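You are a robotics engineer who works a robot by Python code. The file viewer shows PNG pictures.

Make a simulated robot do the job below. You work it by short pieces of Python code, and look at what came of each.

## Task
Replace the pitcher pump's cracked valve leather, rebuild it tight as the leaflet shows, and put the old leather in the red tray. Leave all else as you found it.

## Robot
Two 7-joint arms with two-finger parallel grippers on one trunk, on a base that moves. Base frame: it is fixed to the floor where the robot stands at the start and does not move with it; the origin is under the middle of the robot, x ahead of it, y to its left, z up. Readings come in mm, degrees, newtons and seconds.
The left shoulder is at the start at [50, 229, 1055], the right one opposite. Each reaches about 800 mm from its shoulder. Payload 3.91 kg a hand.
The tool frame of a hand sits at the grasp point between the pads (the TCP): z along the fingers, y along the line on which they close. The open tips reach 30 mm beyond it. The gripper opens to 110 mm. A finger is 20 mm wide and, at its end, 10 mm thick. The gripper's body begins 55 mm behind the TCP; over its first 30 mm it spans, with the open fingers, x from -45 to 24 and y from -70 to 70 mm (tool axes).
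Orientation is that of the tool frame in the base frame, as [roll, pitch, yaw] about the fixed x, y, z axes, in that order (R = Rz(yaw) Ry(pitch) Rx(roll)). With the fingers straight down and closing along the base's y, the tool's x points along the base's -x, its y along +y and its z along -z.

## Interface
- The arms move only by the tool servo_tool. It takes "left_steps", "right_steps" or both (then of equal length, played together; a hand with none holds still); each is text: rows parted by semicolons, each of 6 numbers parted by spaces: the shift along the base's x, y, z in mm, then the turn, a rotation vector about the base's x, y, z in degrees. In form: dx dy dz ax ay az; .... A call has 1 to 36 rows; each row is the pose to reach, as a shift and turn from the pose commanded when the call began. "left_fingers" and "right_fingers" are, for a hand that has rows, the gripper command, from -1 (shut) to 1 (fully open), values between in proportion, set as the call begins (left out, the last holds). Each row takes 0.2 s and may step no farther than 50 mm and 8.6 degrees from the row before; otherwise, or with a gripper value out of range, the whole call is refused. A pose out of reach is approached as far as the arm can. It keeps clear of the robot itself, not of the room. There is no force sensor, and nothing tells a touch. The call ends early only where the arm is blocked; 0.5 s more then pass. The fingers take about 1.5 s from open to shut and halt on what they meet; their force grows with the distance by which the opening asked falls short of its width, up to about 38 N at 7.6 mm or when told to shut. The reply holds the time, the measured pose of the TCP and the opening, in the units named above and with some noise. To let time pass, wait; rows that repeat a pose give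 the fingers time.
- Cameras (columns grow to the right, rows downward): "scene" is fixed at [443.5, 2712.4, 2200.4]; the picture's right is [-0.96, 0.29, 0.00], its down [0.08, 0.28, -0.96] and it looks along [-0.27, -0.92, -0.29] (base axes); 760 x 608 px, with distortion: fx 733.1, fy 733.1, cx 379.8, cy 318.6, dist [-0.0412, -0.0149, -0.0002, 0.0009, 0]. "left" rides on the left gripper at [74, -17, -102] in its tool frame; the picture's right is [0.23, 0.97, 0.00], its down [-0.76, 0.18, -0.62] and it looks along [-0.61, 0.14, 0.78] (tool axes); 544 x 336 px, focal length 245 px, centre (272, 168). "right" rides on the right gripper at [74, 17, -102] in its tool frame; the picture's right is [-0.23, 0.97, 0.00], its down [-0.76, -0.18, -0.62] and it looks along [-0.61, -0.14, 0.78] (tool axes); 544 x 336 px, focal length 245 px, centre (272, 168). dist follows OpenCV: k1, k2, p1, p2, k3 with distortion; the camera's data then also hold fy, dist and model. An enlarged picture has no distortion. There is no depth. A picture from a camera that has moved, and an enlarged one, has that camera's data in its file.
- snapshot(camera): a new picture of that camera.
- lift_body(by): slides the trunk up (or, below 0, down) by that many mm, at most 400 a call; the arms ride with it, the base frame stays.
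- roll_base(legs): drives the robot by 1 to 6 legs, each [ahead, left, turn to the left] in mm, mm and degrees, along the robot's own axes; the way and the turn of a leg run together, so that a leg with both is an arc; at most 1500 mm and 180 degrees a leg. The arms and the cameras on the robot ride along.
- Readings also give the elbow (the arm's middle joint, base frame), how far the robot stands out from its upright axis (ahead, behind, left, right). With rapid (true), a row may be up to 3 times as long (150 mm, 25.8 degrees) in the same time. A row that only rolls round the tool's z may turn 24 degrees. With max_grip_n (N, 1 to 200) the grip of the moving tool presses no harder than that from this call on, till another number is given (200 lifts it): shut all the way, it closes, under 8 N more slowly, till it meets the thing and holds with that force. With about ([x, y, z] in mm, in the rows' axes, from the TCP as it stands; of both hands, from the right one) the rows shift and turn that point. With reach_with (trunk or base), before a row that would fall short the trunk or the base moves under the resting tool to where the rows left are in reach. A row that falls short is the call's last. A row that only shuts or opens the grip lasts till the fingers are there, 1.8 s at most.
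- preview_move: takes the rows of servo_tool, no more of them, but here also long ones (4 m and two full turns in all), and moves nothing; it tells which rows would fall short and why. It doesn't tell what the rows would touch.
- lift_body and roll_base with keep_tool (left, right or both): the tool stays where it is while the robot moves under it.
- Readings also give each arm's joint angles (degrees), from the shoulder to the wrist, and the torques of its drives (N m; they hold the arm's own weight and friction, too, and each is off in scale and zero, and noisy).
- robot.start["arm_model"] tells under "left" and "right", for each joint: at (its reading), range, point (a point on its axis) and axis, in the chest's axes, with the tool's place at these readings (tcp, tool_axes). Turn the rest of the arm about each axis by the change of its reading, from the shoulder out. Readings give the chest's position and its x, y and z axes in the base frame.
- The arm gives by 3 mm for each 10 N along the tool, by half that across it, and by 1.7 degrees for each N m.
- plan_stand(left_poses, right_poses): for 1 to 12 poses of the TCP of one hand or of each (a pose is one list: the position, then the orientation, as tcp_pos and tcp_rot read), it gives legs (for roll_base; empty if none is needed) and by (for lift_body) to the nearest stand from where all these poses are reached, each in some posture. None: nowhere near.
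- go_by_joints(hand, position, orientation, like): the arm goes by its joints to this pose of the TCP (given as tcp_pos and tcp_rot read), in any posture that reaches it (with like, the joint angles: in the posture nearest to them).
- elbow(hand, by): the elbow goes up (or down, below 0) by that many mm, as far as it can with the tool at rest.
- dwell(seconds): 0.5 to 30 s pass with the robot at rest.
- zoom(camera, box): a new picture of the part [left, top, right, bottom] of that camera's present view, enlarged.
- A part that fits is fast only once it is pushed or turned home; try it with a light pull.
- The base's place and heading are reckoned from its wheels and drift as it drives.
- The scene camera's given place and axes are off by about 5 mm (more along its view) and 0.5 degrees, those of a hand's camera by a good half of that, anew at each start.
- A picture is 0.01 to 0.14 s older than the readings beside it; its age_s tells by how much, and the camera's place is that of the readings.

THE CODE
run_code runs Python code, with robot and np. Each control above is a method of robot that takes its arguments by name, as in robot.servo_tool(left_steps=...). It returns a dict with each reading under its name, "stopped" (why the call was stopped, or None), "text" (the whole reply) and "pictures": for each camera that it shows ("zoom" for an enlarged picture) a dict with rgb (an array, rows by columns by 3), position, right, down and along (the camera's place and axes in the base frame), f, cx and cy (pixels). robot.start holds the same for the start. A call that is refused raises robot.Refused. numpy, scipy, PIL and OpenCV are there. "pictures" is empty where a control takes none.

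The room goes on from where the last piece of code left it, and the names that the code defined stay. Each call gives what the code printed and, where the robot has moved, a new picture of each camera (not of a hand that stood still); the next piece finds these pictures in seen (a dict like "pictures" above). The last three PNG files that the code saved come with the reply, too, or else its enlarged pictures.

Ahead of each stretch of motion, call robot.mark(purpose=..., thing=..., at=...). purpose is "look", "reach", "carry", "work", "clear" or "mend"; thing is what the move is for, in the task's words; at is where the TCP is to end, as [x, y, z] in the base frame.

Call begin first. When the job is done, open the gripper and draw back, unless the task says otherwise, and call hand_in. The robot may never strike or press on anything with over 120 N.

Request:
begin()

```text
The code runs in /workdir/runs/start0.
time_s: 0.0
left_tcp_pos: [469.7, 258.1, 995.8]
left_tcp_rot: [-180.0, 0.1, 179.9]
left_width: 110.0
left_joint angles: [88.6, 47.6, -63.8, 95.3, 91.4, -115.2, 47.8]
left_joint torques: [12.32, 1.54, 6.47, -0.6, 0.05, -0.04, -0.25]
left_elbow: [272.2, 446.4, 1057.4]
right_tcp_pos: [399.8, -116.2, 952.2]
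right_tcp_rot: [-180.0, 0.1, -180.0]
right_width: 110.1
right_joint angles: [91.4, 35.5, -75.1, 111.1, -83.2, 104.3, -103.5]
right_joint torques: [12.04, -0.23, 6.01, -0.42, 0.07, -0.17, -0.17]
right_elbow: [313.5, -392.6, 1063.9]
trunk travel left (down, up): [-275.0, 228.0]
robot x, y, heading: [-2.5, -3.6, 0.2]
stands out: [518.0, 295.0, 518.0, 458.0]
chest position: [0.6, -0.8, 1053.9]
chest axes: [[1.0, 0.0, 0.0], [0.0, 1.0, 0.0], [0.0, 0.0, 1.0]]
at 0 s; pictures: scene, right, left
```

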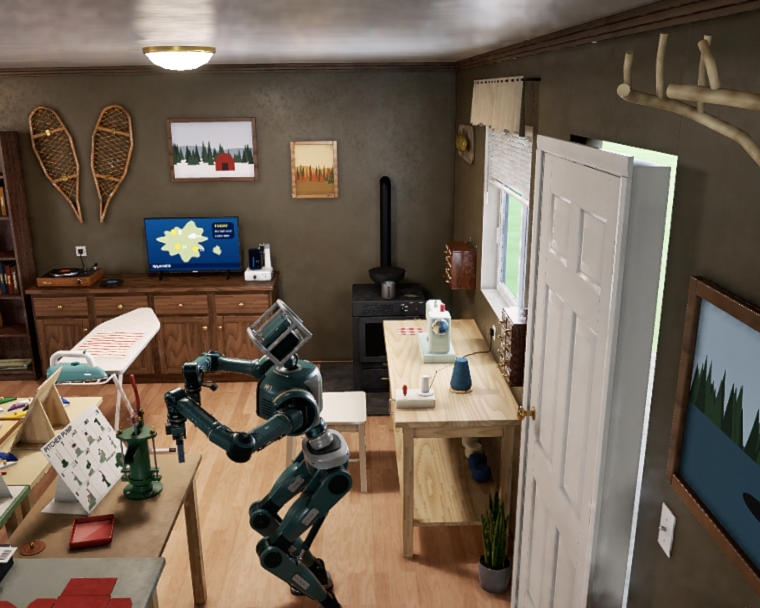

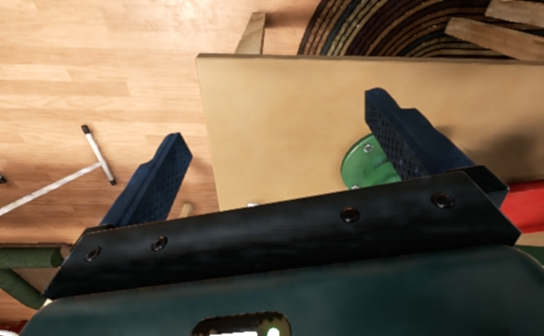

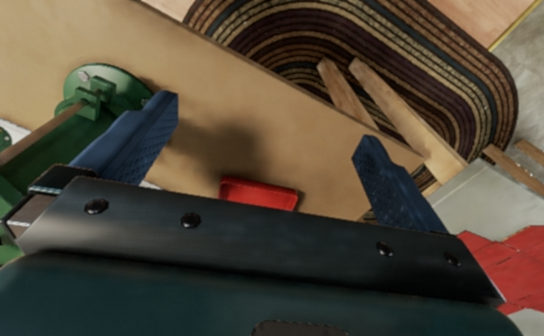

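```python
import json
print(robot.start.keys())
print(robot.start['arm_model'])
for k,p in robot.start['pictures'].items():
    print(k,{a:b for a,b in p.items() if a!='rgb'})
z1=robot.zoom(camera='scene',box=[20,390,150,520])
z2=robot.zoom(camera='scene',box=[90,370,220,510])
z3=robot.zoom(camera='scene',box=[0,470,150,590])
print(z1['text'])
```

```text
dict_keys(['stopped', 'text', 'time_s', 'left_tcp_pos', 'left_tcp_rot', 'left_width', 'left_joint angles', 'left_joint torques', 'left_elbow', 'right_tcp_pos', 'right_tcp_rot', 'right_width', 'right_joint angles', 'right_joint torques', 'right_elbow', 'trunk travel left (down, up)', 'robot x, y, heading', 'stands out', 'chest position', 'chest axes', 'pictures', 'arm_model'])
{'left': {'at': [88.59, 47.65, -63.77, 95.31, 91.45, -115.17, 47.76], 'range': [[-66.0, 170.0], [-23.0, 147.0], [-147.0, 147.0], [2.0, 144.0], [-164.0, 164.0], [-115.0, 115.0], [-172.0, 172.0]], 'point': [[50.0, 164.6, 0.0], [50.0, 229.0, 0.0], [112.6, 297.7, -1.5], [272.2, 446.0, 3.4], [345.3, 395.3, 44.7], [469.4, 258.6, 131.4], [469.4, 258.6, 76.4]], 'axis': [[0.0, -1.0, 0.0], [0.0246, 0.0, 0.9997], [-0.6735, -0.739, 0.0166], [0.3045, -0.2977, -0.9048], [-0.6084, 0.6701, -0.4252], [-0.7403, -0.6722, 0.0], [0.0, 0.0, 1.0]], 'slides': [False, False, False, False, False, False, False], 'tcp': [469.4, 258.6, -58.6], 'tool_axes': [[-1.0, 0.0, 0.0], [0.0, 1.0, 0.0], [0.0, 0.0, -1.0]]}, 'right': {'at': [91.37, 35.54, -75.06, 111.06, -83.17, 104.26, -103.45], 'range': [[-66.0, 170.0], [-23.0, 147.0], [-147.0, 147.0], [2.0, 144.0], [-164.0, 164.0], [-115.0, 115.0], [-172.0, 172.0]], 'point': [[50.0, -164.6, 0.0], [50.0, -229.0, 0.0], [125.6, -283.1, 1.8], [313.3, -393.5, 11.4], [354.1, -308.2, 37.4], [400.2, -115.9, 87.6], [400.2, -115.9, 32.6]], 'axis':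 [[0.0, -1.0, 0.0], [0.0239, 0.0, -0.9997], [0.8134, -0.5813, 0.0194], [-0.1729, -0.2098, 0.9623], [0.2259, 0.9426, 0.246], [-0.9724, 0.2331, -0.0003], [0.0002, -0.0003, -1.0]], 'slides': [False, False, False, False, False, False, False], 'tcp': [400.3, -116.0, -102.4], 'tool_axes': [[-1.0, 0.0005, -0.0002], [0.0005, 1.0, -0.0003], [0.0002, -0.0003, -1.0]]}}
scene {'position': array([ 443.5, 2712.4, 2200.4]), 'right': array([-0.9584,  0.2855,  0.    ]), 'down': array([ 0.0838,  0.2814, -0.9559]), 'along': array([-0.2729, -0.9161, -0.2936]), 'f': 733.1, 'cx': 379.8, 'cy': 318.6, 'fy': 733.1, 'dist': array([-0.0412, -0.0149, -0.0002,  0.0009,  0.    ]), 'model': 'radial', 'age_s': 0.048}
right {'position': array([ 326.1,  -99.2, 1055.2]), 'right': array([2.273e-01, 9.738e-01, 3.000e-04]), 'down': array([ 0.7618, -0.178 ,  0.6229]), 'along': array([ 0.6067, -0.1413, -0.7823]), 'f': 244.7, 'cx': 272.0, 'cy': 168.0, 'age_s': 0.03}
left {'position': array([ 395.5,  242.2, 1099.4]), 'right': array([-2.275e-01,  9.737e-01,  9.000e-04]), 'down': array([0.7615, 0.1773, 0.6234]), 'along': array([ 0.6069,  0.1425, -0.7819]), 'f': 244.7, 'cx': 272.0, 'cy': 168.0, 'age_s': 0.034}
4.56 times; it has an f, cx and cy of its own
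at 0 s; pictures: 002_zoom.png, 003_zoom.png, 004_zoom.png
```

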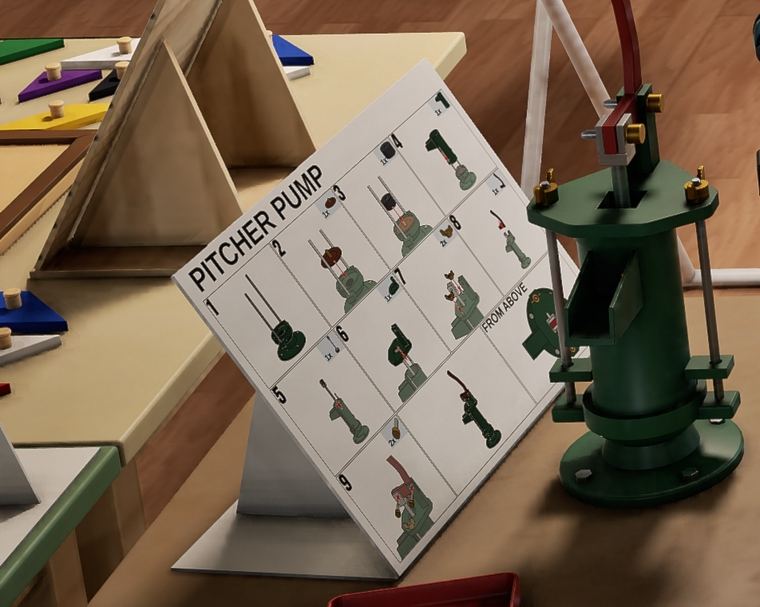

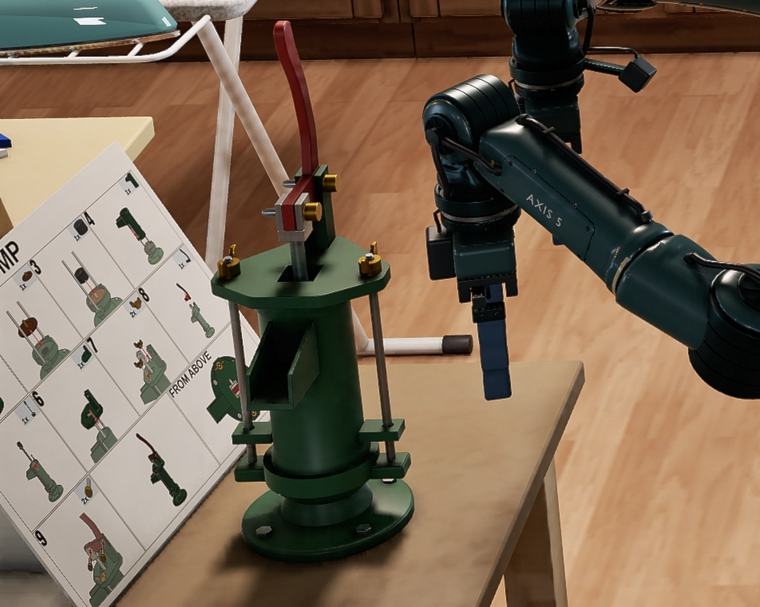

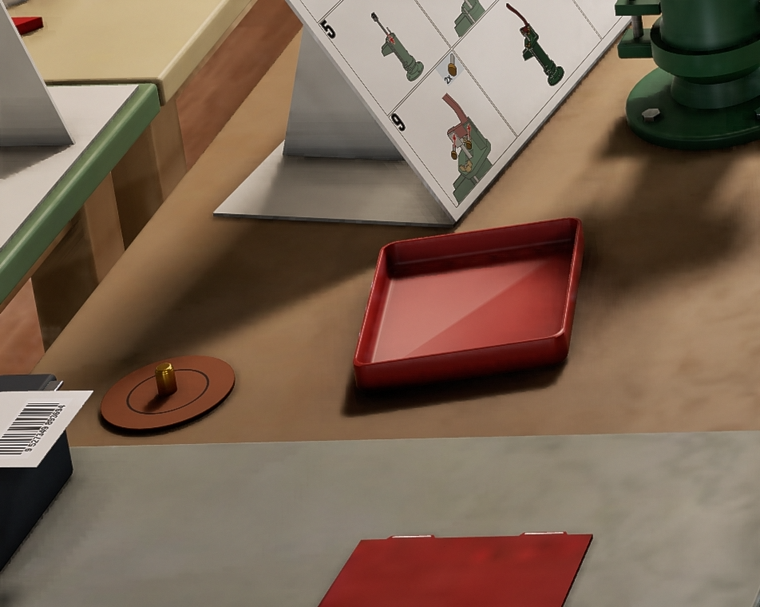

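```python
import cv2
from PIL import Image
def save(a,name):
    Image.fromarray(np.asarray(a).astype(np.uint8)).save(name)
z=robot.zoom(camera='scene',box=[35,400,135,520])
p=z['pictures']['zoom']; print(p['rgb'].shape,{a:b for a,b in p.items() if a!='rgb'})
Z_leaf=p
save(p['rgb'],'leaf0.png')
z=robot.zoom(camera='scene',box=[105,365,175,445])
p=z['pictures']['zoom']; print(p['rgb'].shape,{a:b for a,b in p.items() if a!='rgb'})
Z_top=p
save(p['rgb'],'top0.png')
z=robot.zoom(camera='scene',box=[105,425,175,505])
p=z['pictures']['zoom']; print(p['rgb'].shape,{a:b for a,b in p.items() if a!='rgb'})
Z_bot=p
save(p['rgb'],'bot0.png')
```

```text
(607, 760, 3) {'position': array([ 443.5, 2712.4, 2200.4]), 'right': array([-0.9584,  0.2855,  0.    ]), 'down': array([ 0.0838,  0.2814, -0.9559]), 'along': array([-0.2729, -0.9161, -0.2936]), 'f': 3627.7, 'cx': 1856.2, 'cy': -405.4, 'age_s': 0.048}
(607, 760, 3) {'position': array([ 443.5, 2712.4, 2200.4]), 'right': array([-0.9584,  0.2855,  0.    ]), 'down': array([ 0.0838,  0.2814, -0.9559]), 'along': array([-0.2729, -0.9161, -0.2936]), 'f': 5499.9, 'cx': 2191.6, 'cy': -349.6, 'age_s': 0.048}
(607, 760, 3) {'position': array([ 443.5, 2712.4, 2200.4]), 'right': array([-0.9584,  0.2855,  0.    ]), 'down': array([ 0.0838,  0.2814, -0.9559]), 'along': array([-0.2729, -0.9161, -0.2936]), 'f': 5464.8, 'cx': 2182.7, 'cy': -797.2, 'age_s': 0.048}
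at 0 s; pictures: leaf0.png, top0.png, bot0.png
```

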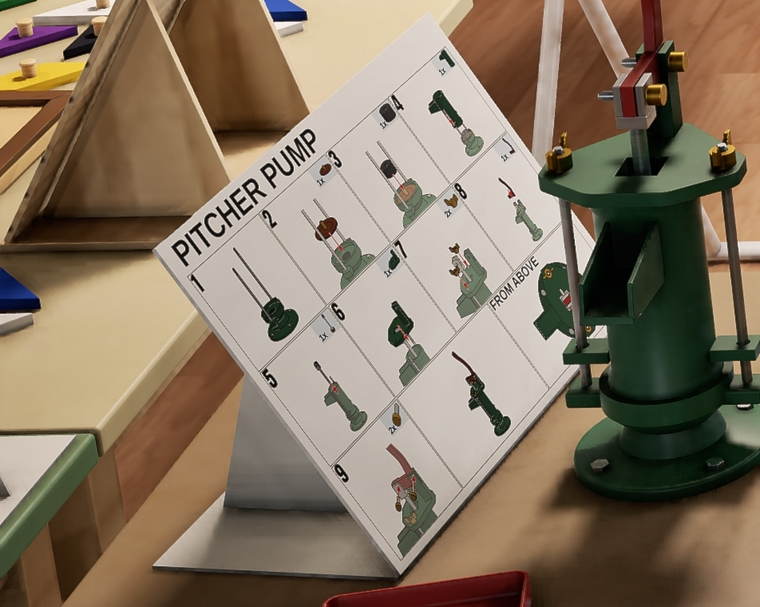

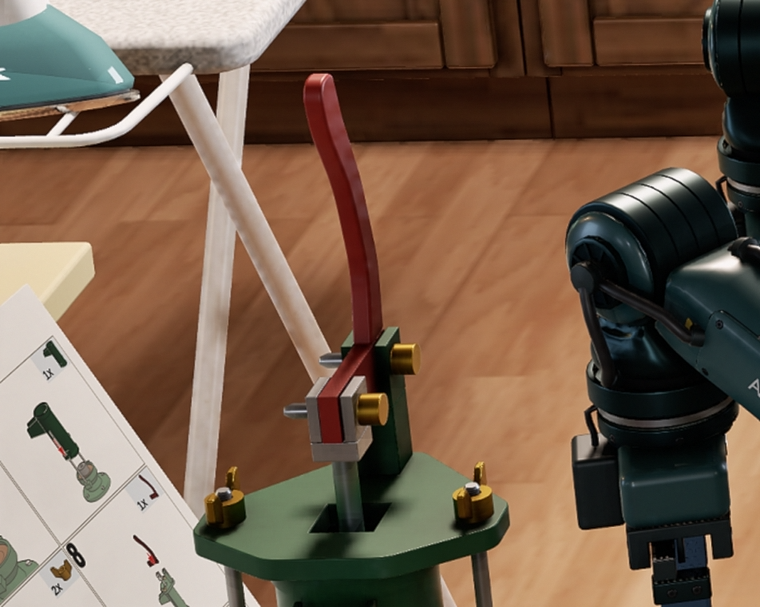

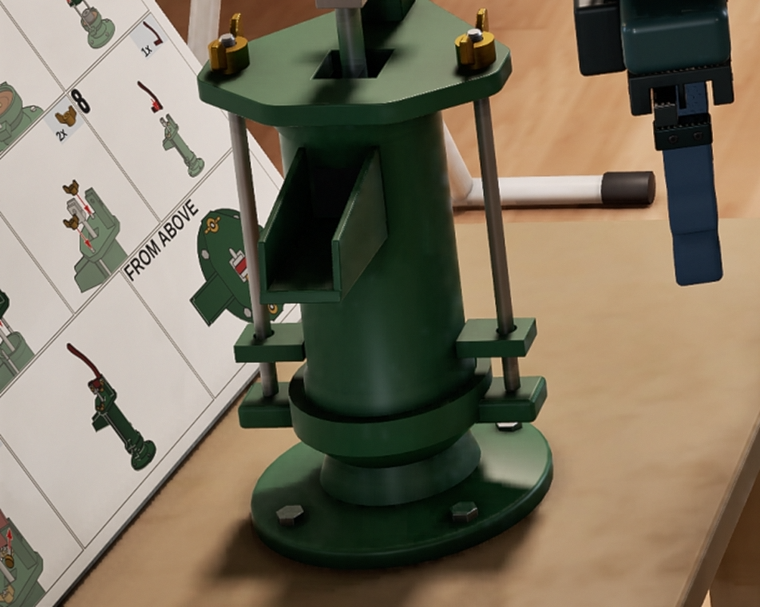

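```python
def proj(p,X):
    X=np.atleast_2d(np.array(X,float))-p['position']
    z=X@p['along']
    return np.c_[p['cx']+p['f']*(X@p['right'])/z, p['cy']+p['f']*(X@p['down'])/z]
def ray(p,u,v):
    d=p['along']+p['right']*(u-p['cx'])/p['f']+p['down']*(v-p['cy'])/p['f']
    return d/np.linalg.norm(d)
def onz(p,u,v,z):
    d=ray(p,u,v); return p['position']+d*(z-p['position'][2])/d[2]
def tri(obs):
    A=np.zeros((3,3));b=np.zeros(3)
    for p,u,v in obs:
        d=ray(p,u,v);M=np.eye(3)-np.outer(d,d);A+=M;b+=M@p['position']
    X=np.linalg.solve(A,b)
    return X,[np.round(proj(p,X)[0]-[u,v],1) for p,u,v in obs]
# high-res mosaics of the leaflet
tiles=[]
for bx in ([40,400,90,440],[75,400,125,440],[40,430,90,470],[75,430,125,470],[50,460,100,500],[85,455,135,495],[60,480,110,520]):
    tiles.append(robot.zoom(camera='scene',box=bx)['pictures']['zoom'])
print([ (t['f']) for t in tiles])
# corners in Z_leaf: TL, TR, BR(hidden), BL
TL=(156,250);TR=(429,14);BL=(400,573);BR=(631,325)
W,H=1600,1250
Hm=cv2.getPerspectiveTransform(np.float32([[0,0],[W,0],[W,H],[0,H]]),np.float32([TL,TR,BR,BL]))
out=np.zeros((H,W,3),np.float32);cnt=np.zeros((H,W,1),np.float32)
for t in tiles+[Z_leaf]:
    s=t['f']/Z_leaf['f']
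    A=np.array([[s,0,t['cx']-s*Z_leaf['cx']],[0,s,t['cy']-s*Z_leaf['cy']],[0,0,1]])
    M=A@Hm
    w=1.0 if t is not Z_leaf else 0.001
    im=cv2.warpPerspective(t['rgb'].astype(np.float32),M,(W,H),flags=cv2.INTER_CUBIC|cv2.WARP_INVERSE_MAP)
    m=cv2.warpPerspective(np.ones(t['rgb'].shape[:2],np.float32),M,(W,H),flags=cv2.INTER_LINEAR|cv2.WARP_INVERSE_MAP)
    m=(cv2.erode(m,np.ones((15,15)))>0.999).astype(np.float32)[...,None]*w
    out+=im*m;cnt+=m
out=np.clip(out/np.maximum(cnt,1e-6),0,255)
save(out,'leaf_rect.png')
```

```text
[10760.3, 10814.5, 10724.5, 10814.5, 10724.5, 10814.5, 10742.3]
at 0 s; pictures: leaf_rect.png
```

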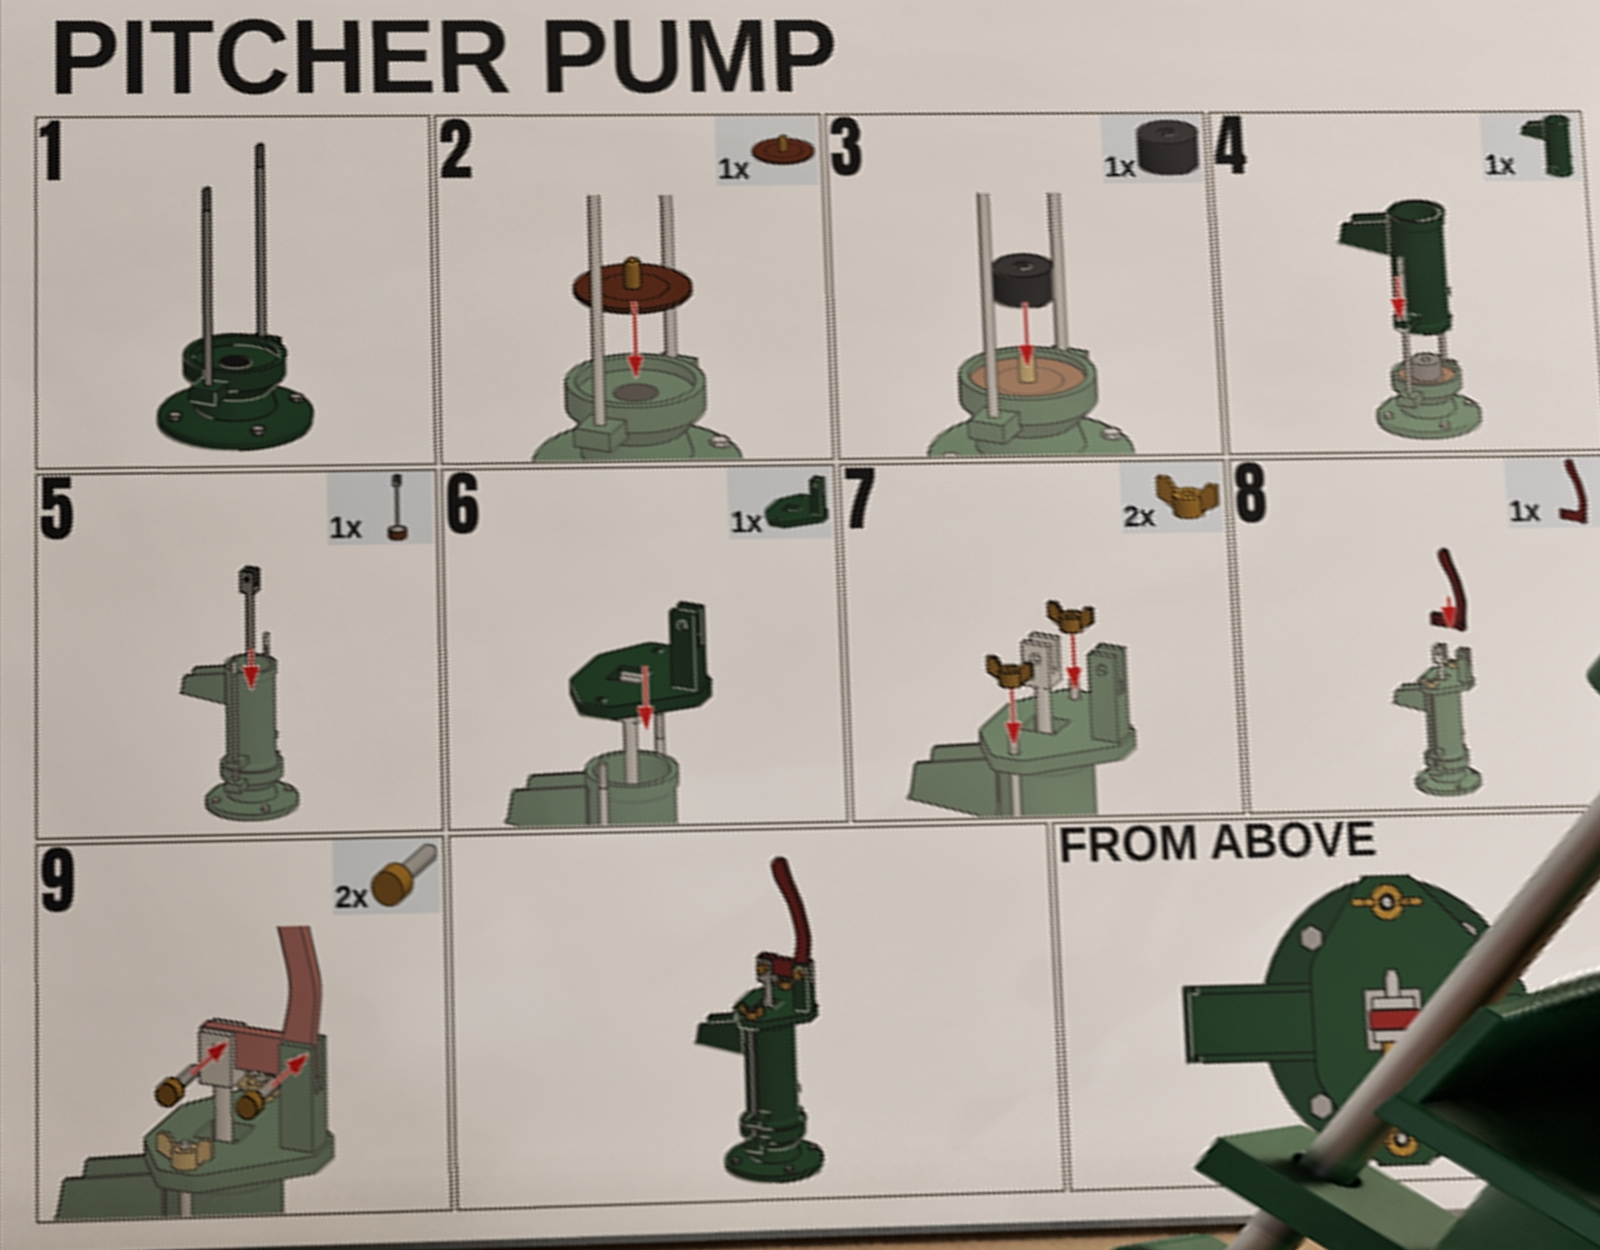

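```python
ZL=robot.zoom(camera='left',box=[0,40,200,220])['pictures']['zoom']
ZR=robot.zoom(camera='right',box=[300,100,440,210])['pictures']['zoom']
ZR2=robot.zoom(camera='right',box=[150,0,544,260])['pictures']['zoom']
for p in (ZL,ZR,ZR2): print(p['rgb'].shape,p['f'],p['cx'],p['cy'])
save(ZL['rgb'],'a.png');save(ZR['rgb'],'b.png');save(ZR2['rgb'],'c.png')
```

```text
(336, 544, 3) 456.8 507.7 238.9
(336, 544, 3) 747.5 -27.3 207.7
(336, 544, 3) 316.2 192.5 217.1
at 0 s; pictures: a.png, b.png, c.png
```

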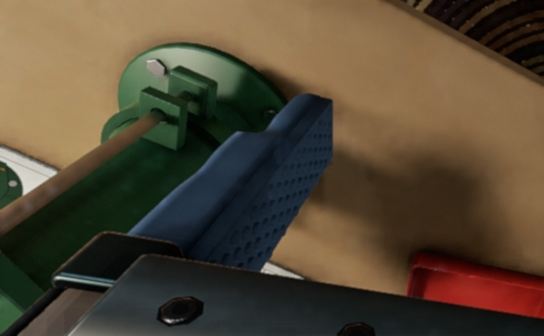

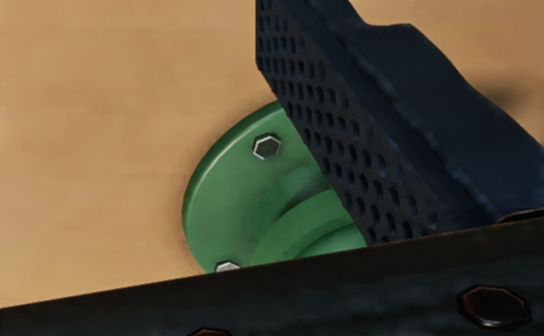

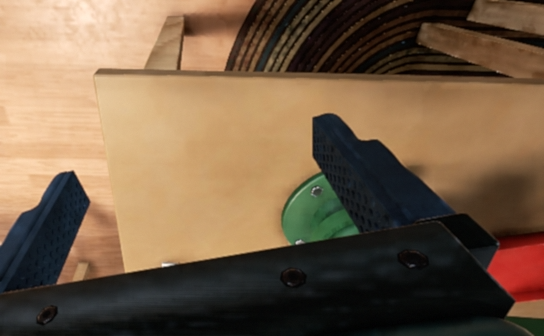

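```python
S0=robot.start['pictures']
print(tri([(ZL,156,67),(ZR,266,146),(Z_bot,508,425)]))
print(tri([(ZL,156,67),(ZR,266,146)]))
print(tri([(ZL,269,116),(Z_bot,464,511)]))
Z2=z2['pictures']['zoom'];Z3=z3['pictures']['zoom']
print('table corner',tri([(ZR2,95,73),(Z2,583,362)]))
print('lug hole',tri([(ZL,158,117),(Z_bot,506,329)]))
```

```text
(array([564.78849638,   0.9360595 , 738.91748129]), [array([-5.4, -8.9]), array([ 6.6, -3.5]), array([-14.8,   0.2])])
(array([ 5.72957300e+02, -2.89966585e-01,  7.32220840e+02]), [array([ 0.7, -1.5]), array([-0.2,  2.6])])
(array([583.62990308,  90.60731736, 744.94145089]), [array([ 3.1, -6.3]), array([-9.9, -5.6])])
table corner (array([ 377.64975199, -208.62174828,  727.45180663]), [array([-1.5, -7.6]), array([-6.8, -0.9])])
lug hole (array([554.77373778,  60.47332053, 828.71443225]), [array([ 4.5, -7. ]), array([-8.1, -6.1])])
at 0 s; pictures: none, as the robot has not moved
```

```python
np.set_printoptions(precision=1,suppress=True,linewidth=160)
for n,(u,v) in dict(b1=(508,425),b2=(464,511),b3=(289,513)).items(): print(n,onz(Z_bot,u,v,738))
def ony(p,u,v,y):
    d=ray(p,u,v); return p['position']+d*(y-p['position'][1])/d[1]
for n,(u,v,y) in dict(rodN_top=(473,487,55),rodF_top=(224,492,45),clevis_top=(340,383,50),pin1head=(381,409,52),pin1tip=(286,412,50),pin2head=(414,358,5),pin2tip=(322,358,3),handle_top=(320,78,-50),cap=(350,518,50),bearer_top=(385,330,0)).items(): print(n,ony(Z_top,u,v,y))
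for n,(u,v,y) in dict(lugN=(506,329,55),lugF=(262,335,45),baselugN=(512,388,55),baselugF=(269,393,45),spout_tip=(300,297,160)).items(): print(n,ony(Z_bot,u,v,y))
print('leather',onz(Z3,167,394,727),onz(Z3,100,410,727),onz(Z3,235,375,727))
print('tray',[onz(Z3,u,v,745) for u,v in [(385,243),(582,218),(567,335),(355,365)]])
print('leaflet',[onz(Z3,u,v,725) for u,v in [(455,224),(216,214)]], onz(Z_bot,262,372,725))
sc=robot.zoom(camera='scene',box=[0,400,260,608])['pictures']['zoom'];save(sc['rgb'],'a.png')
```

```text
b1 [557.5   1.2 738. ]
b2 [579.5  85.2 738. ]
b3 [665.3  61.7 738. ]
rodN_top [552.1  55.  988.3]
rodF_top [670.   45.  997.2]
clevis_top [ 609.9   50.  1050.7]
pin1head [ 591.9   52.  1035.1]
pin1tip [ 636.5   50.  1038.5]
pin2head [ 576.2    5.  1040.3]
pin2tip [ 620.1    3.  1045.1]
handle_top [ 610.   -50.  1175.2]
cap [612.   50.  977.3]
bearer_top [ 588.9    0.  1055.2]
lugN [551.5  55.  821.8]
lugF [669.9  45.  831.7]
baselugN [551.4  55.  787.8]
baselugF [669.7  45.  798.6]
spout_tip [640.8 160.  908.4]
leather [976.5 337.6 727. ] [1017.8  344.5  727. ] [934.4 326.9 727. ]
tray [array([845.5, 210.1, 745. ]), array([708.4, 216.1, 745. ]), array([711.1, 371.3, 745. ]), array([850.2, 367.1, 745. ])]
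leaflet [array([803.1, 163.2, 725. ]), array([977.4,  97. , 725. ])] [ 686.  -119.9  725. ]
at 0 s; pictures: a.png
```

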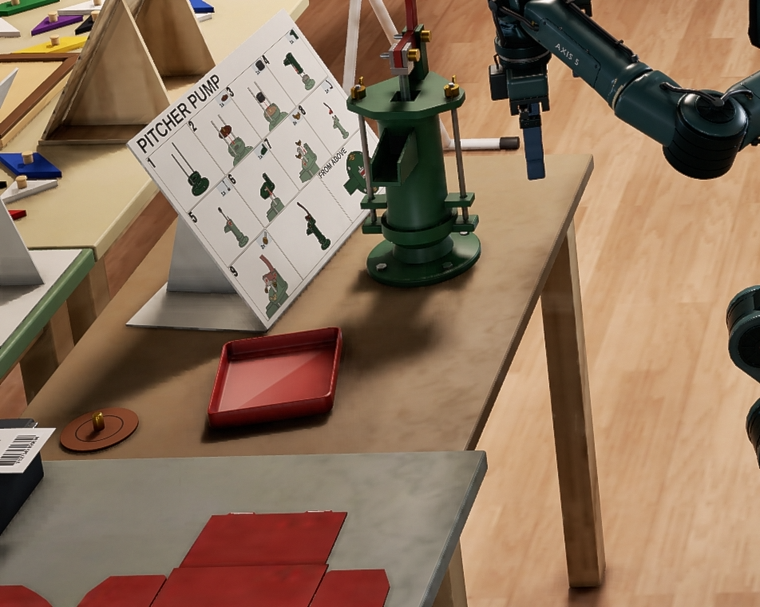

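```python
RB=robot.zoom(camera='scene',box=[140,280,400,608])['pictures']['zoom'];save(RB['rgb'],'a.png')
GP=robot.zoom(camera='scene',box=[150,385,210,470])['pictures']['zoom'];save(GP['rgb'],'b.png')
GP2=robot.zoom(camera='scene',box=[170,345,240,410])['pictures']['zoom'];save(GP2['rgb'],'c.png')
print('edge',onz(sc,593,155,722),onz(sc,468,448,722),onz(sc,20,425,722))
print('leg foot',onz(sc,585,585,0))
print(robot.start['text'])
```

```text
edge [ 370.6 -214.8  722. ] [556.6 492.2 722. ] [1070.1  291.9  722. ]
leg foot [ 436.4 -166.3    0. ]
time_s: 0.0
left_tcp_pos: [469.7, 258.1, 995.8]
left_tcp_rot: [-180.0, 0.1, 179.9]
left_width: 110.0
left_joint angles: [88.6, 47.6, -63.8, 95.3, 91.4, -115.2, 47.8]
left_joint torques: [12.32, 1.54, 6.47, -0.6, 0.05, -0.04, -0.25]
left_elbow: [272.2, 446.4, 1057.4]
right_tcp_pos: [399.8, -116.2, 952.2]
right_tcp_rot: [-180.0, 0.1, -180.0]
right_width: 110.1
right_joint angles: [91.4, 35.5, -75.1, 111.1, -83.2, 104.3, -103.5]
right_joint torques: [12.04, -0.23, 6.01, -0.42, 0.07, -0.17, -0.17]
right_elbow: [313.5, -392.6, 1063.9]
trunk travel left (down, up): [-275.0, 228.0]
robot x, y, heading: [-2.5, -3.6, 0.2]
stands out: [518.0, 295.0, 518.0, 458.0]
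chest position: [0.6, -0.8, 1053.9]
chest axes: [[1.0, 0.0, 0.0], [0.0, 1.0, 0.0], [0.0, 0.0, 1.0]]
at 0 s; pictures: a.png, b.png, c.png
```

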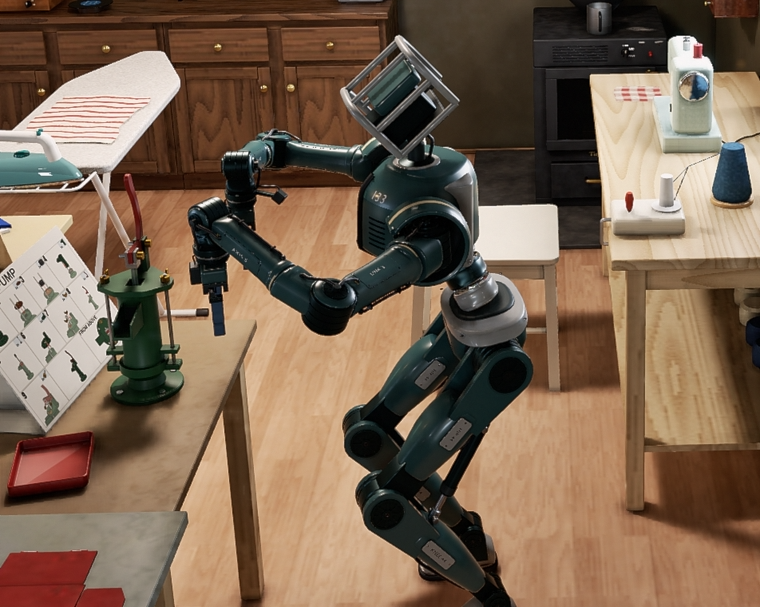

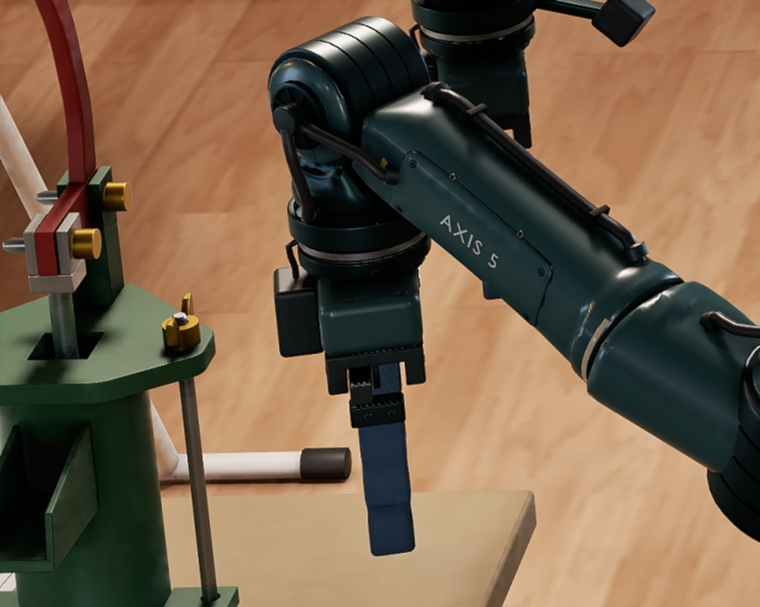

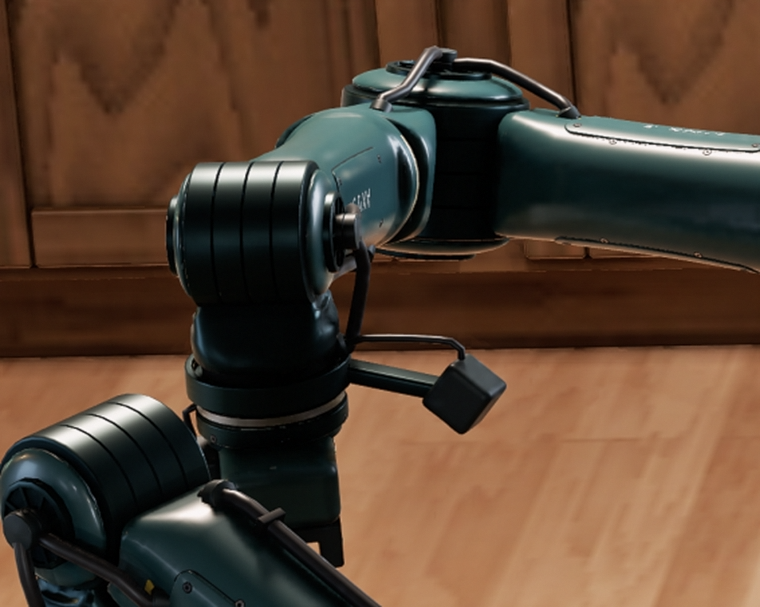

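```python
from scipy.spatial.transform import Rotation as Rot, Slerp
from scipy.optimize import least_squares
AM=robot.start['arm_model']
def rpy2R(r): return Rot.from_euler('xyz',r,degrees=True).as_matrix()
def R2rpy(R): return Rot.from_matrix(R).as_euler('xyz',degrees=True)
def rv(v): return Rot.from_rotvec(np.radians(np.array(v,float))).as_matrix()
def Rz(d): return rv([0,0,d])
def fk(h,q):
    m=AM[h];R=np.eye(3);t=np.zeros(3);pts=[]
    for i in range(7):
        ax=np.array(m['axis'][i]);ax=ax/np.linalg.norm(ax);p=np.array(m['point'][i])
        pts.append(R@p+t)
        Ri=Rot.from_rotvec(ax*np.radians(q[i]-m['at'][i])).as_matrix()
        t=R@(p-Ri@p)+t;R=R@Ri
    return R@np.array(m['tcp'])+t,R@np.array(m['tool_axes']).T,pts
def ik(h,P,R,chest,hd,q0=None,w=0.02):
    Rc=Rz(hd);Pl=Rc.T@(np.array(P)-chest);Rl=Rc.T@R
    m=AM[h];lo,hi=np.array(m['range']).T
    q0=np.array(m['at'] if q0 is None else q0,float);q0=np.clip(q0,lo+.5,hi-.5)
    def f(q):
        p,r,_=fk(h,q)
        return np.r_[p-Pl,np.degrees(Rot.from_matrix(r@Rl.T).as_rotvec())*3,w*(q-q0)]
    s=least_squares(f,q0,bounds=(lo,hi))
    return s.x,np.linalg.norm(s.fun[:6]),Rc@fk(h,s.x)[2][3]+chest
# pump frame (a away from robot, b to the left)
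PC=np.array([612.,45.,0]);PY=-15.
def W(a,b,z): return PC+Rz(PY)@np.array([a,b,z],float)
def L(P): return Rz(PY).T@(np.array(P,float)-PC)
RD=np.array([[-1,0,0],[0,1,0],[0,0,-1.]])
def OR(yaw=0,tilt=0,roll=0):
    # fingers down, leaning toward heading `yaw` (pump frame) by `tilt`; roll=0: camera below/behind, 180: camera on top
    return Rz(PY+yaw)@rv([0,-tilt,0])@RD@Rz(roll)
chest=W(-400,-60,1282);print(chest)
tests=[('left','pin1',W(-30,0,1062),OR(0,20)),('left','pin2out',W(-80,-48,1062),OR(0,20)),('left','pin down',W(-100,150,750),OR(0,20)),
('left','nutN',W(-60,0,1012),OR(0,0)),('left','nutF',W(60,0,1012),OR(0,0)),('left','plunger up',W(0,0,1220),OR(0,0)),('left','plunger up90',W(0,0,1220),OR(-90,0)),
('left','barrel up',W(0,0,1150),OR(-45,0)),('left','seat',W(0,15,815),OR(-90,45,180)),('left','seat0',W(0,15,815),OR(-90,45,0)),('left','tray',W(85,281,760),OR(0,45,180)),('left','new',W(260,370,755),OR(20,45,180)),
('right','handle',W(0,-60,1110),OR(90,60,180)),('right','park',W(-100,-230,1080),OR(60,80,180))]
for h,n,P,R in tests:
    q,e,el=ik(h,P,R,chest,PY);print(n,np.round(q),round(e,1),L(el))
s=robot.snapshot(camera='left');print(s.keys(),s['text'])
print(np.array([robot.snapshot(camera='left')['pictures']['left']['position'] for i in range(4)]))
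```

```text
[ 210.1   90.6 1282. ]
pin1 [  68.   27.  -78.  127.   55. -104.   91.] 0.0 [ -84.9  294.2 1179.3]
pin2out [  67.   16.  -81.  128.   54. -111.  103.] 0.0 [ -68.6  233.5 1167.5]
pin down [ 27.  49. -89. 106.   9. -57.  84.] 0.0 [-251.6  390.1 1087.3]
nutN [  64.   28.  -79.  119.   69. -100.   87.] 0.0 [ -94.3  295.6 1159.3]
nutF [ 70.  22. -78.  93.  71. -95.  67.] 0.0 [ -72.9  269.  1183.5]
plunger up [  91.   23.  -68.  103.   97. -112.   82.] 0.0 [ -57.4  272.2 1296. ]
plunger up90 [  89.   22.  -65.  103.   95. -114.   -8.] 0.0 [ -55.7  268.1 1285.8]
barrel up [  83.   25.  -71.  108.   88. -107.   37.] 0.0 [ -61.8  280.8 1251.9]
seat [ 30.  35. -64.  83.  90. -46. 109.] 0.0 [-210.7  333.8 1058.6]
seat0 [ 30.  35. -65.  83.  90. -46. -71.] 0.0 [-210.   334.2 1059.3]
tray [ 38.  51. -90.  77. 164.  27. 104.] 0.1 [-220.2  395.5 1113.7]
new [  52.   18. -108.    8.   68.   -6. -128.] 30.6 [-117.2  244.5 1090.8]
handle [ 61.  44. -70. 114. -79.  44. -36.] 0.0 [-139.2 -489.  1172.2]
park [  79.   92. -126.  139.   43.   19. -172.] 0.3 [-345.7 -599.4 1269.1]
dict_keys(['stopped', 'text', 'taken', 'pictures']) taken
[[ 395.5  242.2 1099.4]
 [ 395.5  242.2 1099.4]
 [ 395.5  242.2 1099.4]
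 [ 395.5  242.2 1099.4]]
at 0 s; pictures: none, as the robot has not moved
```

```python
robot.mark(purpose='reach',thing='pitcher pump',at=[730,218,1215])
r=robot.lift_body(by=220);print(r['text'])
r=robot.roll_base(legs=[[199,121,-15.2]]);print(r['text'])
```

```text
time_s: 3.3
left_tcp_pos: [469.7, 258.1, 1215.4]
left_tcp_rot: [-180.0, 0.1, 179.9]
left_width: 110.0
left_joint angles: [88.1, 47.7, -63.5, 95.4, 91.2, -115.1, 47.7]
left_joint torques: [12.95, 1.34, 6.71, -0.82, 0.15, -0.12, -0.25]
left_elbow: [271.9, 446.3, 1278.3]
right_tcp_pos: [400.0, -115.6, 1171.9]
right_tcp_rot: [-180.0, 0.1, -180.0]
right_width: 110.1
right_joint angles: [90.9, 35.6, -75.0, 111.2, -83.5, 104.2, -103.5]
right_joint torques: [12.36, -0.62, 6.28, -0.75, 0.16, -0.09, -0.16]
right_elbow: [314.0, -393.8, 1287.2]
trunk travel left (down, up): [-495.0, 8.0]
robot x, y, heading: [-2.5, -3.6, 0.2]
stands out: [518.0, 295.0, 518.0, 458.0]
chest position: [0.1, -1.1, 1275.6]
chest axes: [[1.0, 0.0, -0.0002], [0.0, 1.0, 0.0], [0.0002, 0.0, 1.0]]
time_s: 5.4
left_tcp_pos: [732.0, 220.5, 1216.4]
left_tcp_rot: [179.9, 0.0, 165.0]
left_width: 110.0
left_joint angles: [88.2, 47.6, -63.5, 95.4, 91.2, -115.1, 47.7]
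left_joint torques: [12.25, 2.21, 6.44, -0.5, 0.1, -0.09, -0.26]
left_elbow: [587.5, 450.1, 1280.3]
right_tcp_pos: [566.8, -123.5, 1171.2]
right_tcp_rot: [-180.0, 0.0, 164.8]
right_width: 110.1
right_joint angles: [91.0, 35.5, -74.9, 111.2, -83.5, 104.3, -103.4]
right_joint torques: [12.26, -0.1, 5.98, -0.56, 0.12, -0.17, -0.18]
right_elbow: [410.2, -370.5, 1283.0]
trunk travel left (down, up): [-496.0, 7.0]
robot x, y, heading: [212.7, 92.9, -15.3]
stands out: [518.0, 295.0, 518.0, 458.0]
chest position: [212.0, 92.8, 1275.1]
chest axes: [[0.9653, -0.2611, -0.0005], [0.2611, 0.9653, -0.0002], [0.0005, 0.0001, 1.0]]
at 5 s; pictures: scene, right, left
```

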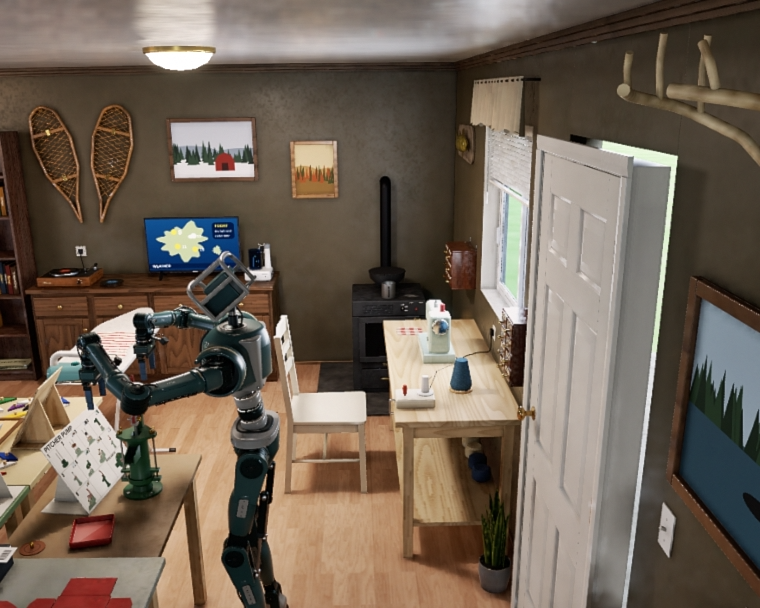

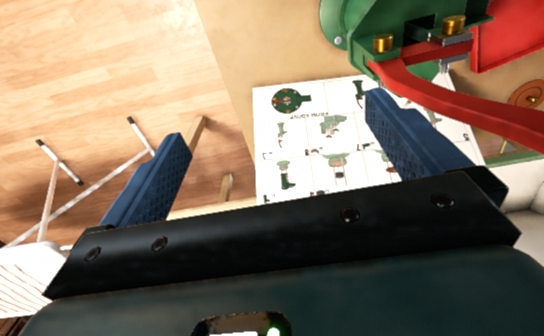

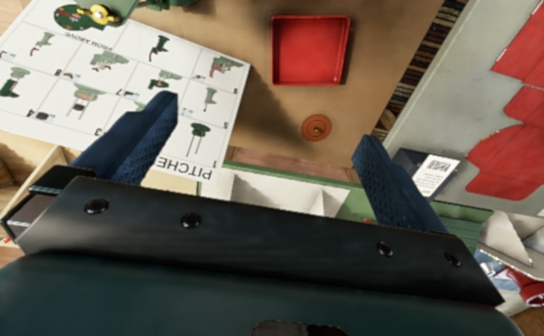

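```python
def Z(cam,box): return robot.zoom(camera=cam,box=[int(round(b)) for b in box])['pictures']['zoom']
def big(p,name,s=2,rot=False):
    im=cv2.resize(p['rgb'],None,fx=s,fy=s,interpolation=cv2.INTER_CUBIC)
    if rot: im=im[::-1,::-1]
    save(im,name)
V1=dict(seen)
R1a=Z('right',[340,0,500,99]);big(R1a,'a.png')
L1a=Z('left',[260,90,360,152]);big(L1a,'b.png')
R1b=Z('right',[255,80,325,123]);big(R1b,'c.png',rot=True)
```

```text
at 5 s; pictures: a.png, b.png, c.png
```

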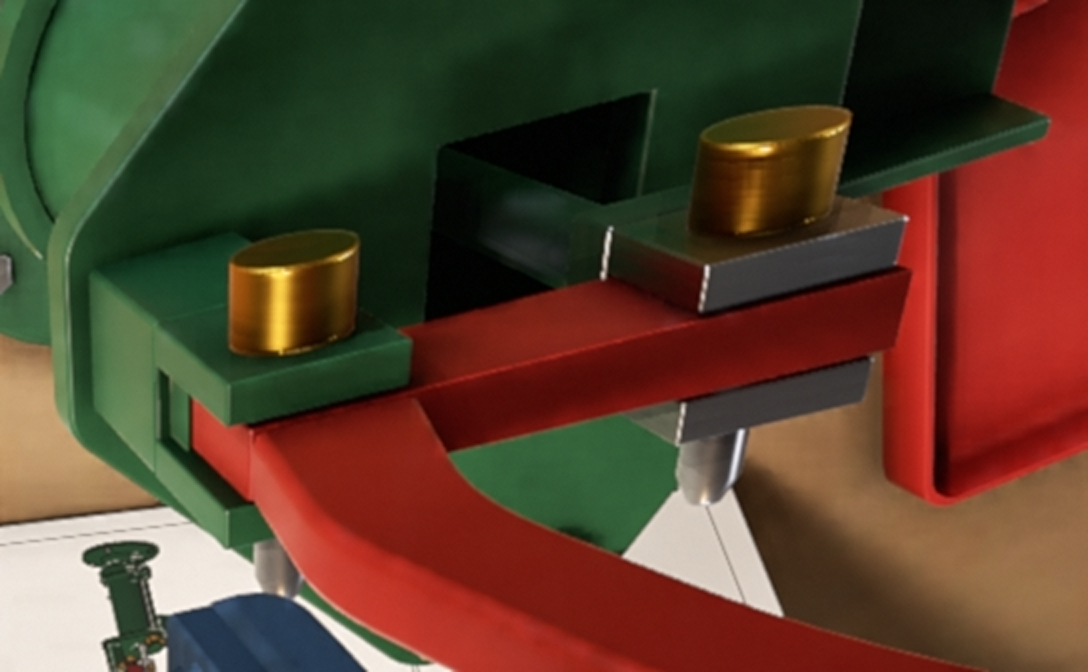

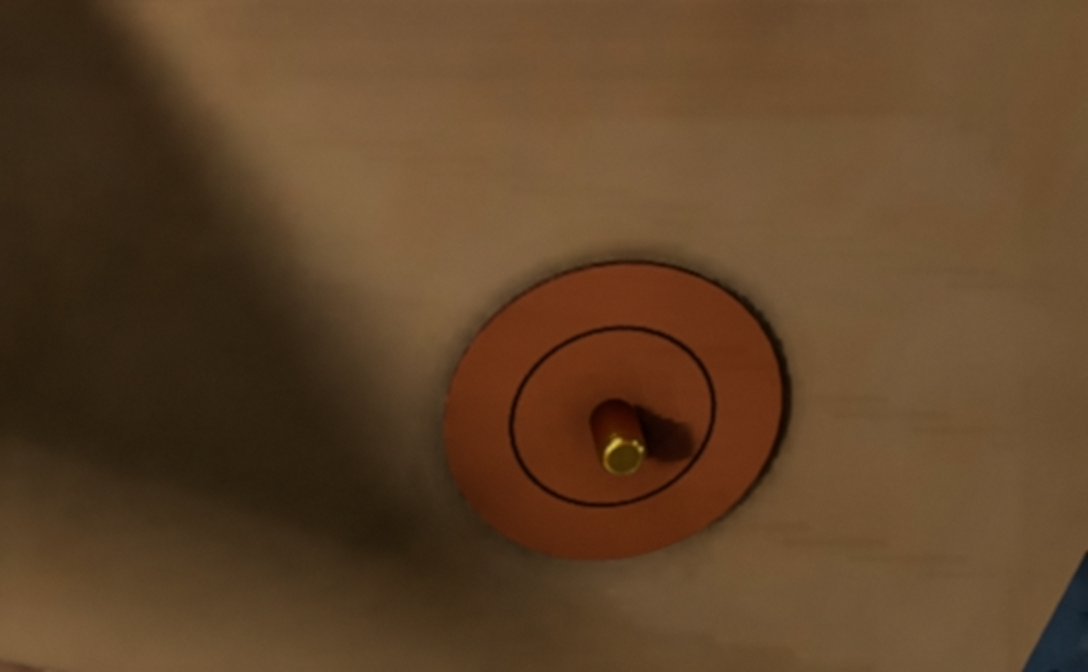

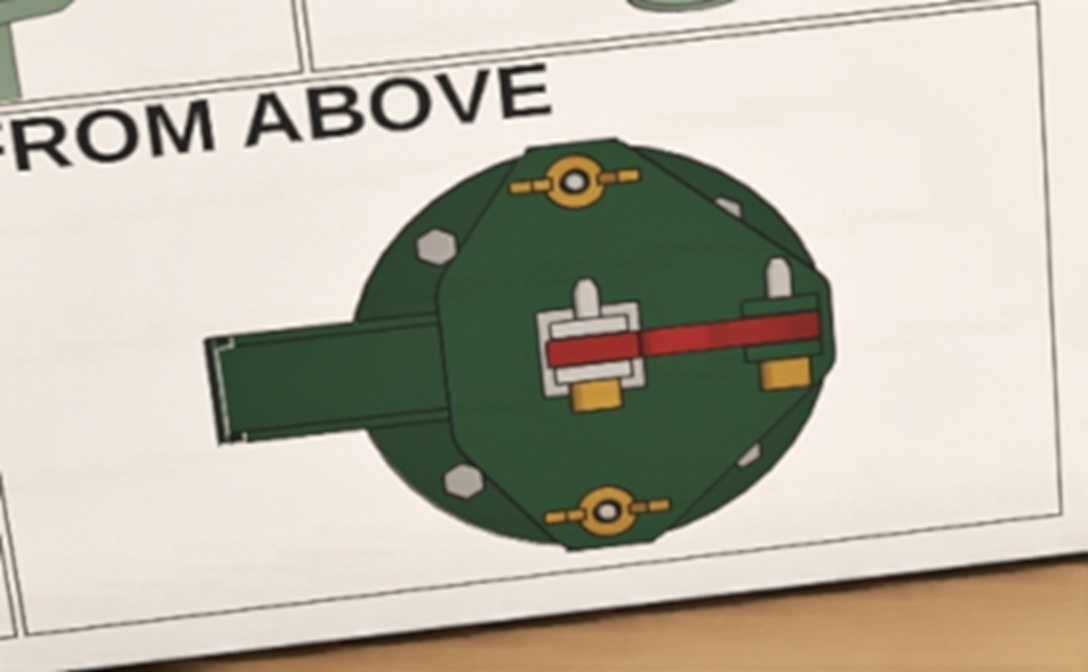

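```python
def T(obs):
    X,e=tri(obs);return L(X),e
print('pin1',T([(R1a,775/2,130/2),(Z_top,383,409)]))
print('pin2',T([(R1a,293/2,250/2),(Z_top,416,358)]))
print('pin1tip',T([(R1a,708/2,495/2),(Z_top,285,412)]))
print('nutF',T([(V1['left'],99,14),(Z_top,224,492)]))
print('leather stud',T([(L1a,622/2,455/2),(Z3,165,367)]))
def ona(p,u,v,a):
    d=Rz(PY).T@ray(p,u,v);o=L(p['position']);return o+d*(a-o[0])/d[0]
def onb(p,u,v,b):
    d=Rz(PY).T@ray(p,u,v);o=L(p['position']);return o+d*(b-o[1])/d[1]
def onzL(p,u,v,z): return L(onz(p,u,v,z))
for uv in [(371,62),(402,59),(385,87),(410,72),(440,110),(450,88),(490,130),(500,103),(543,152),(543,114)]: print(uv,ona(V1['right'],*uv,0))
R1c=Z('right',[350,30,544,170]);big(R1c,'a.png')
L1b=Z('left',[50,0,150,62]);big(L1b,'b.png')
```

```text
pin1 (array([ -12.3,  -13.4, 1029.6]), [array([ -3. , -21.9]), array([-10.6,  -2.5])])
pin2 (array([ -12.4,  -72.4, 1030.5]), [array([ -4.5, -20.4]), array([-10.4,  -2.1])])
pin1tip (array([  35.1,  -12.5, 1029.4]), [array([ -2.7, -15.3]), array([-8.6, -3.3])])
nutF (array([ 70.6,  -6.5, 986.3]), [array([-2.9, -6.6]), array([-13.9,   1.3])])
leather stud (array([283.1, 372.9, 748.6]), [array([  1.6, -14. ]), array([-9.9, -3.3])])
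(371, 62) [   0.   -92.2 1065.9]
(402, 59) [   0.   -71.9 1075.1]
(385, 87) [   0.   -99.2 1117.4]
(410, 72) [   0.   -77.5 1102.6]
(440, 110) [   0.   -86.1 1158. ]
(450, 88) [   0.   -70.2 1137. ]
(490, 130) [   0.   -77.8 1181.9]
(500, 103) [   0.   -61.1 1162.5]
(543, 152) [   0.   -71.8 1200.5]
(543, 114) [   0.   -54.3 1177.5]
at 5 s; pictures: a.png, b.png
```

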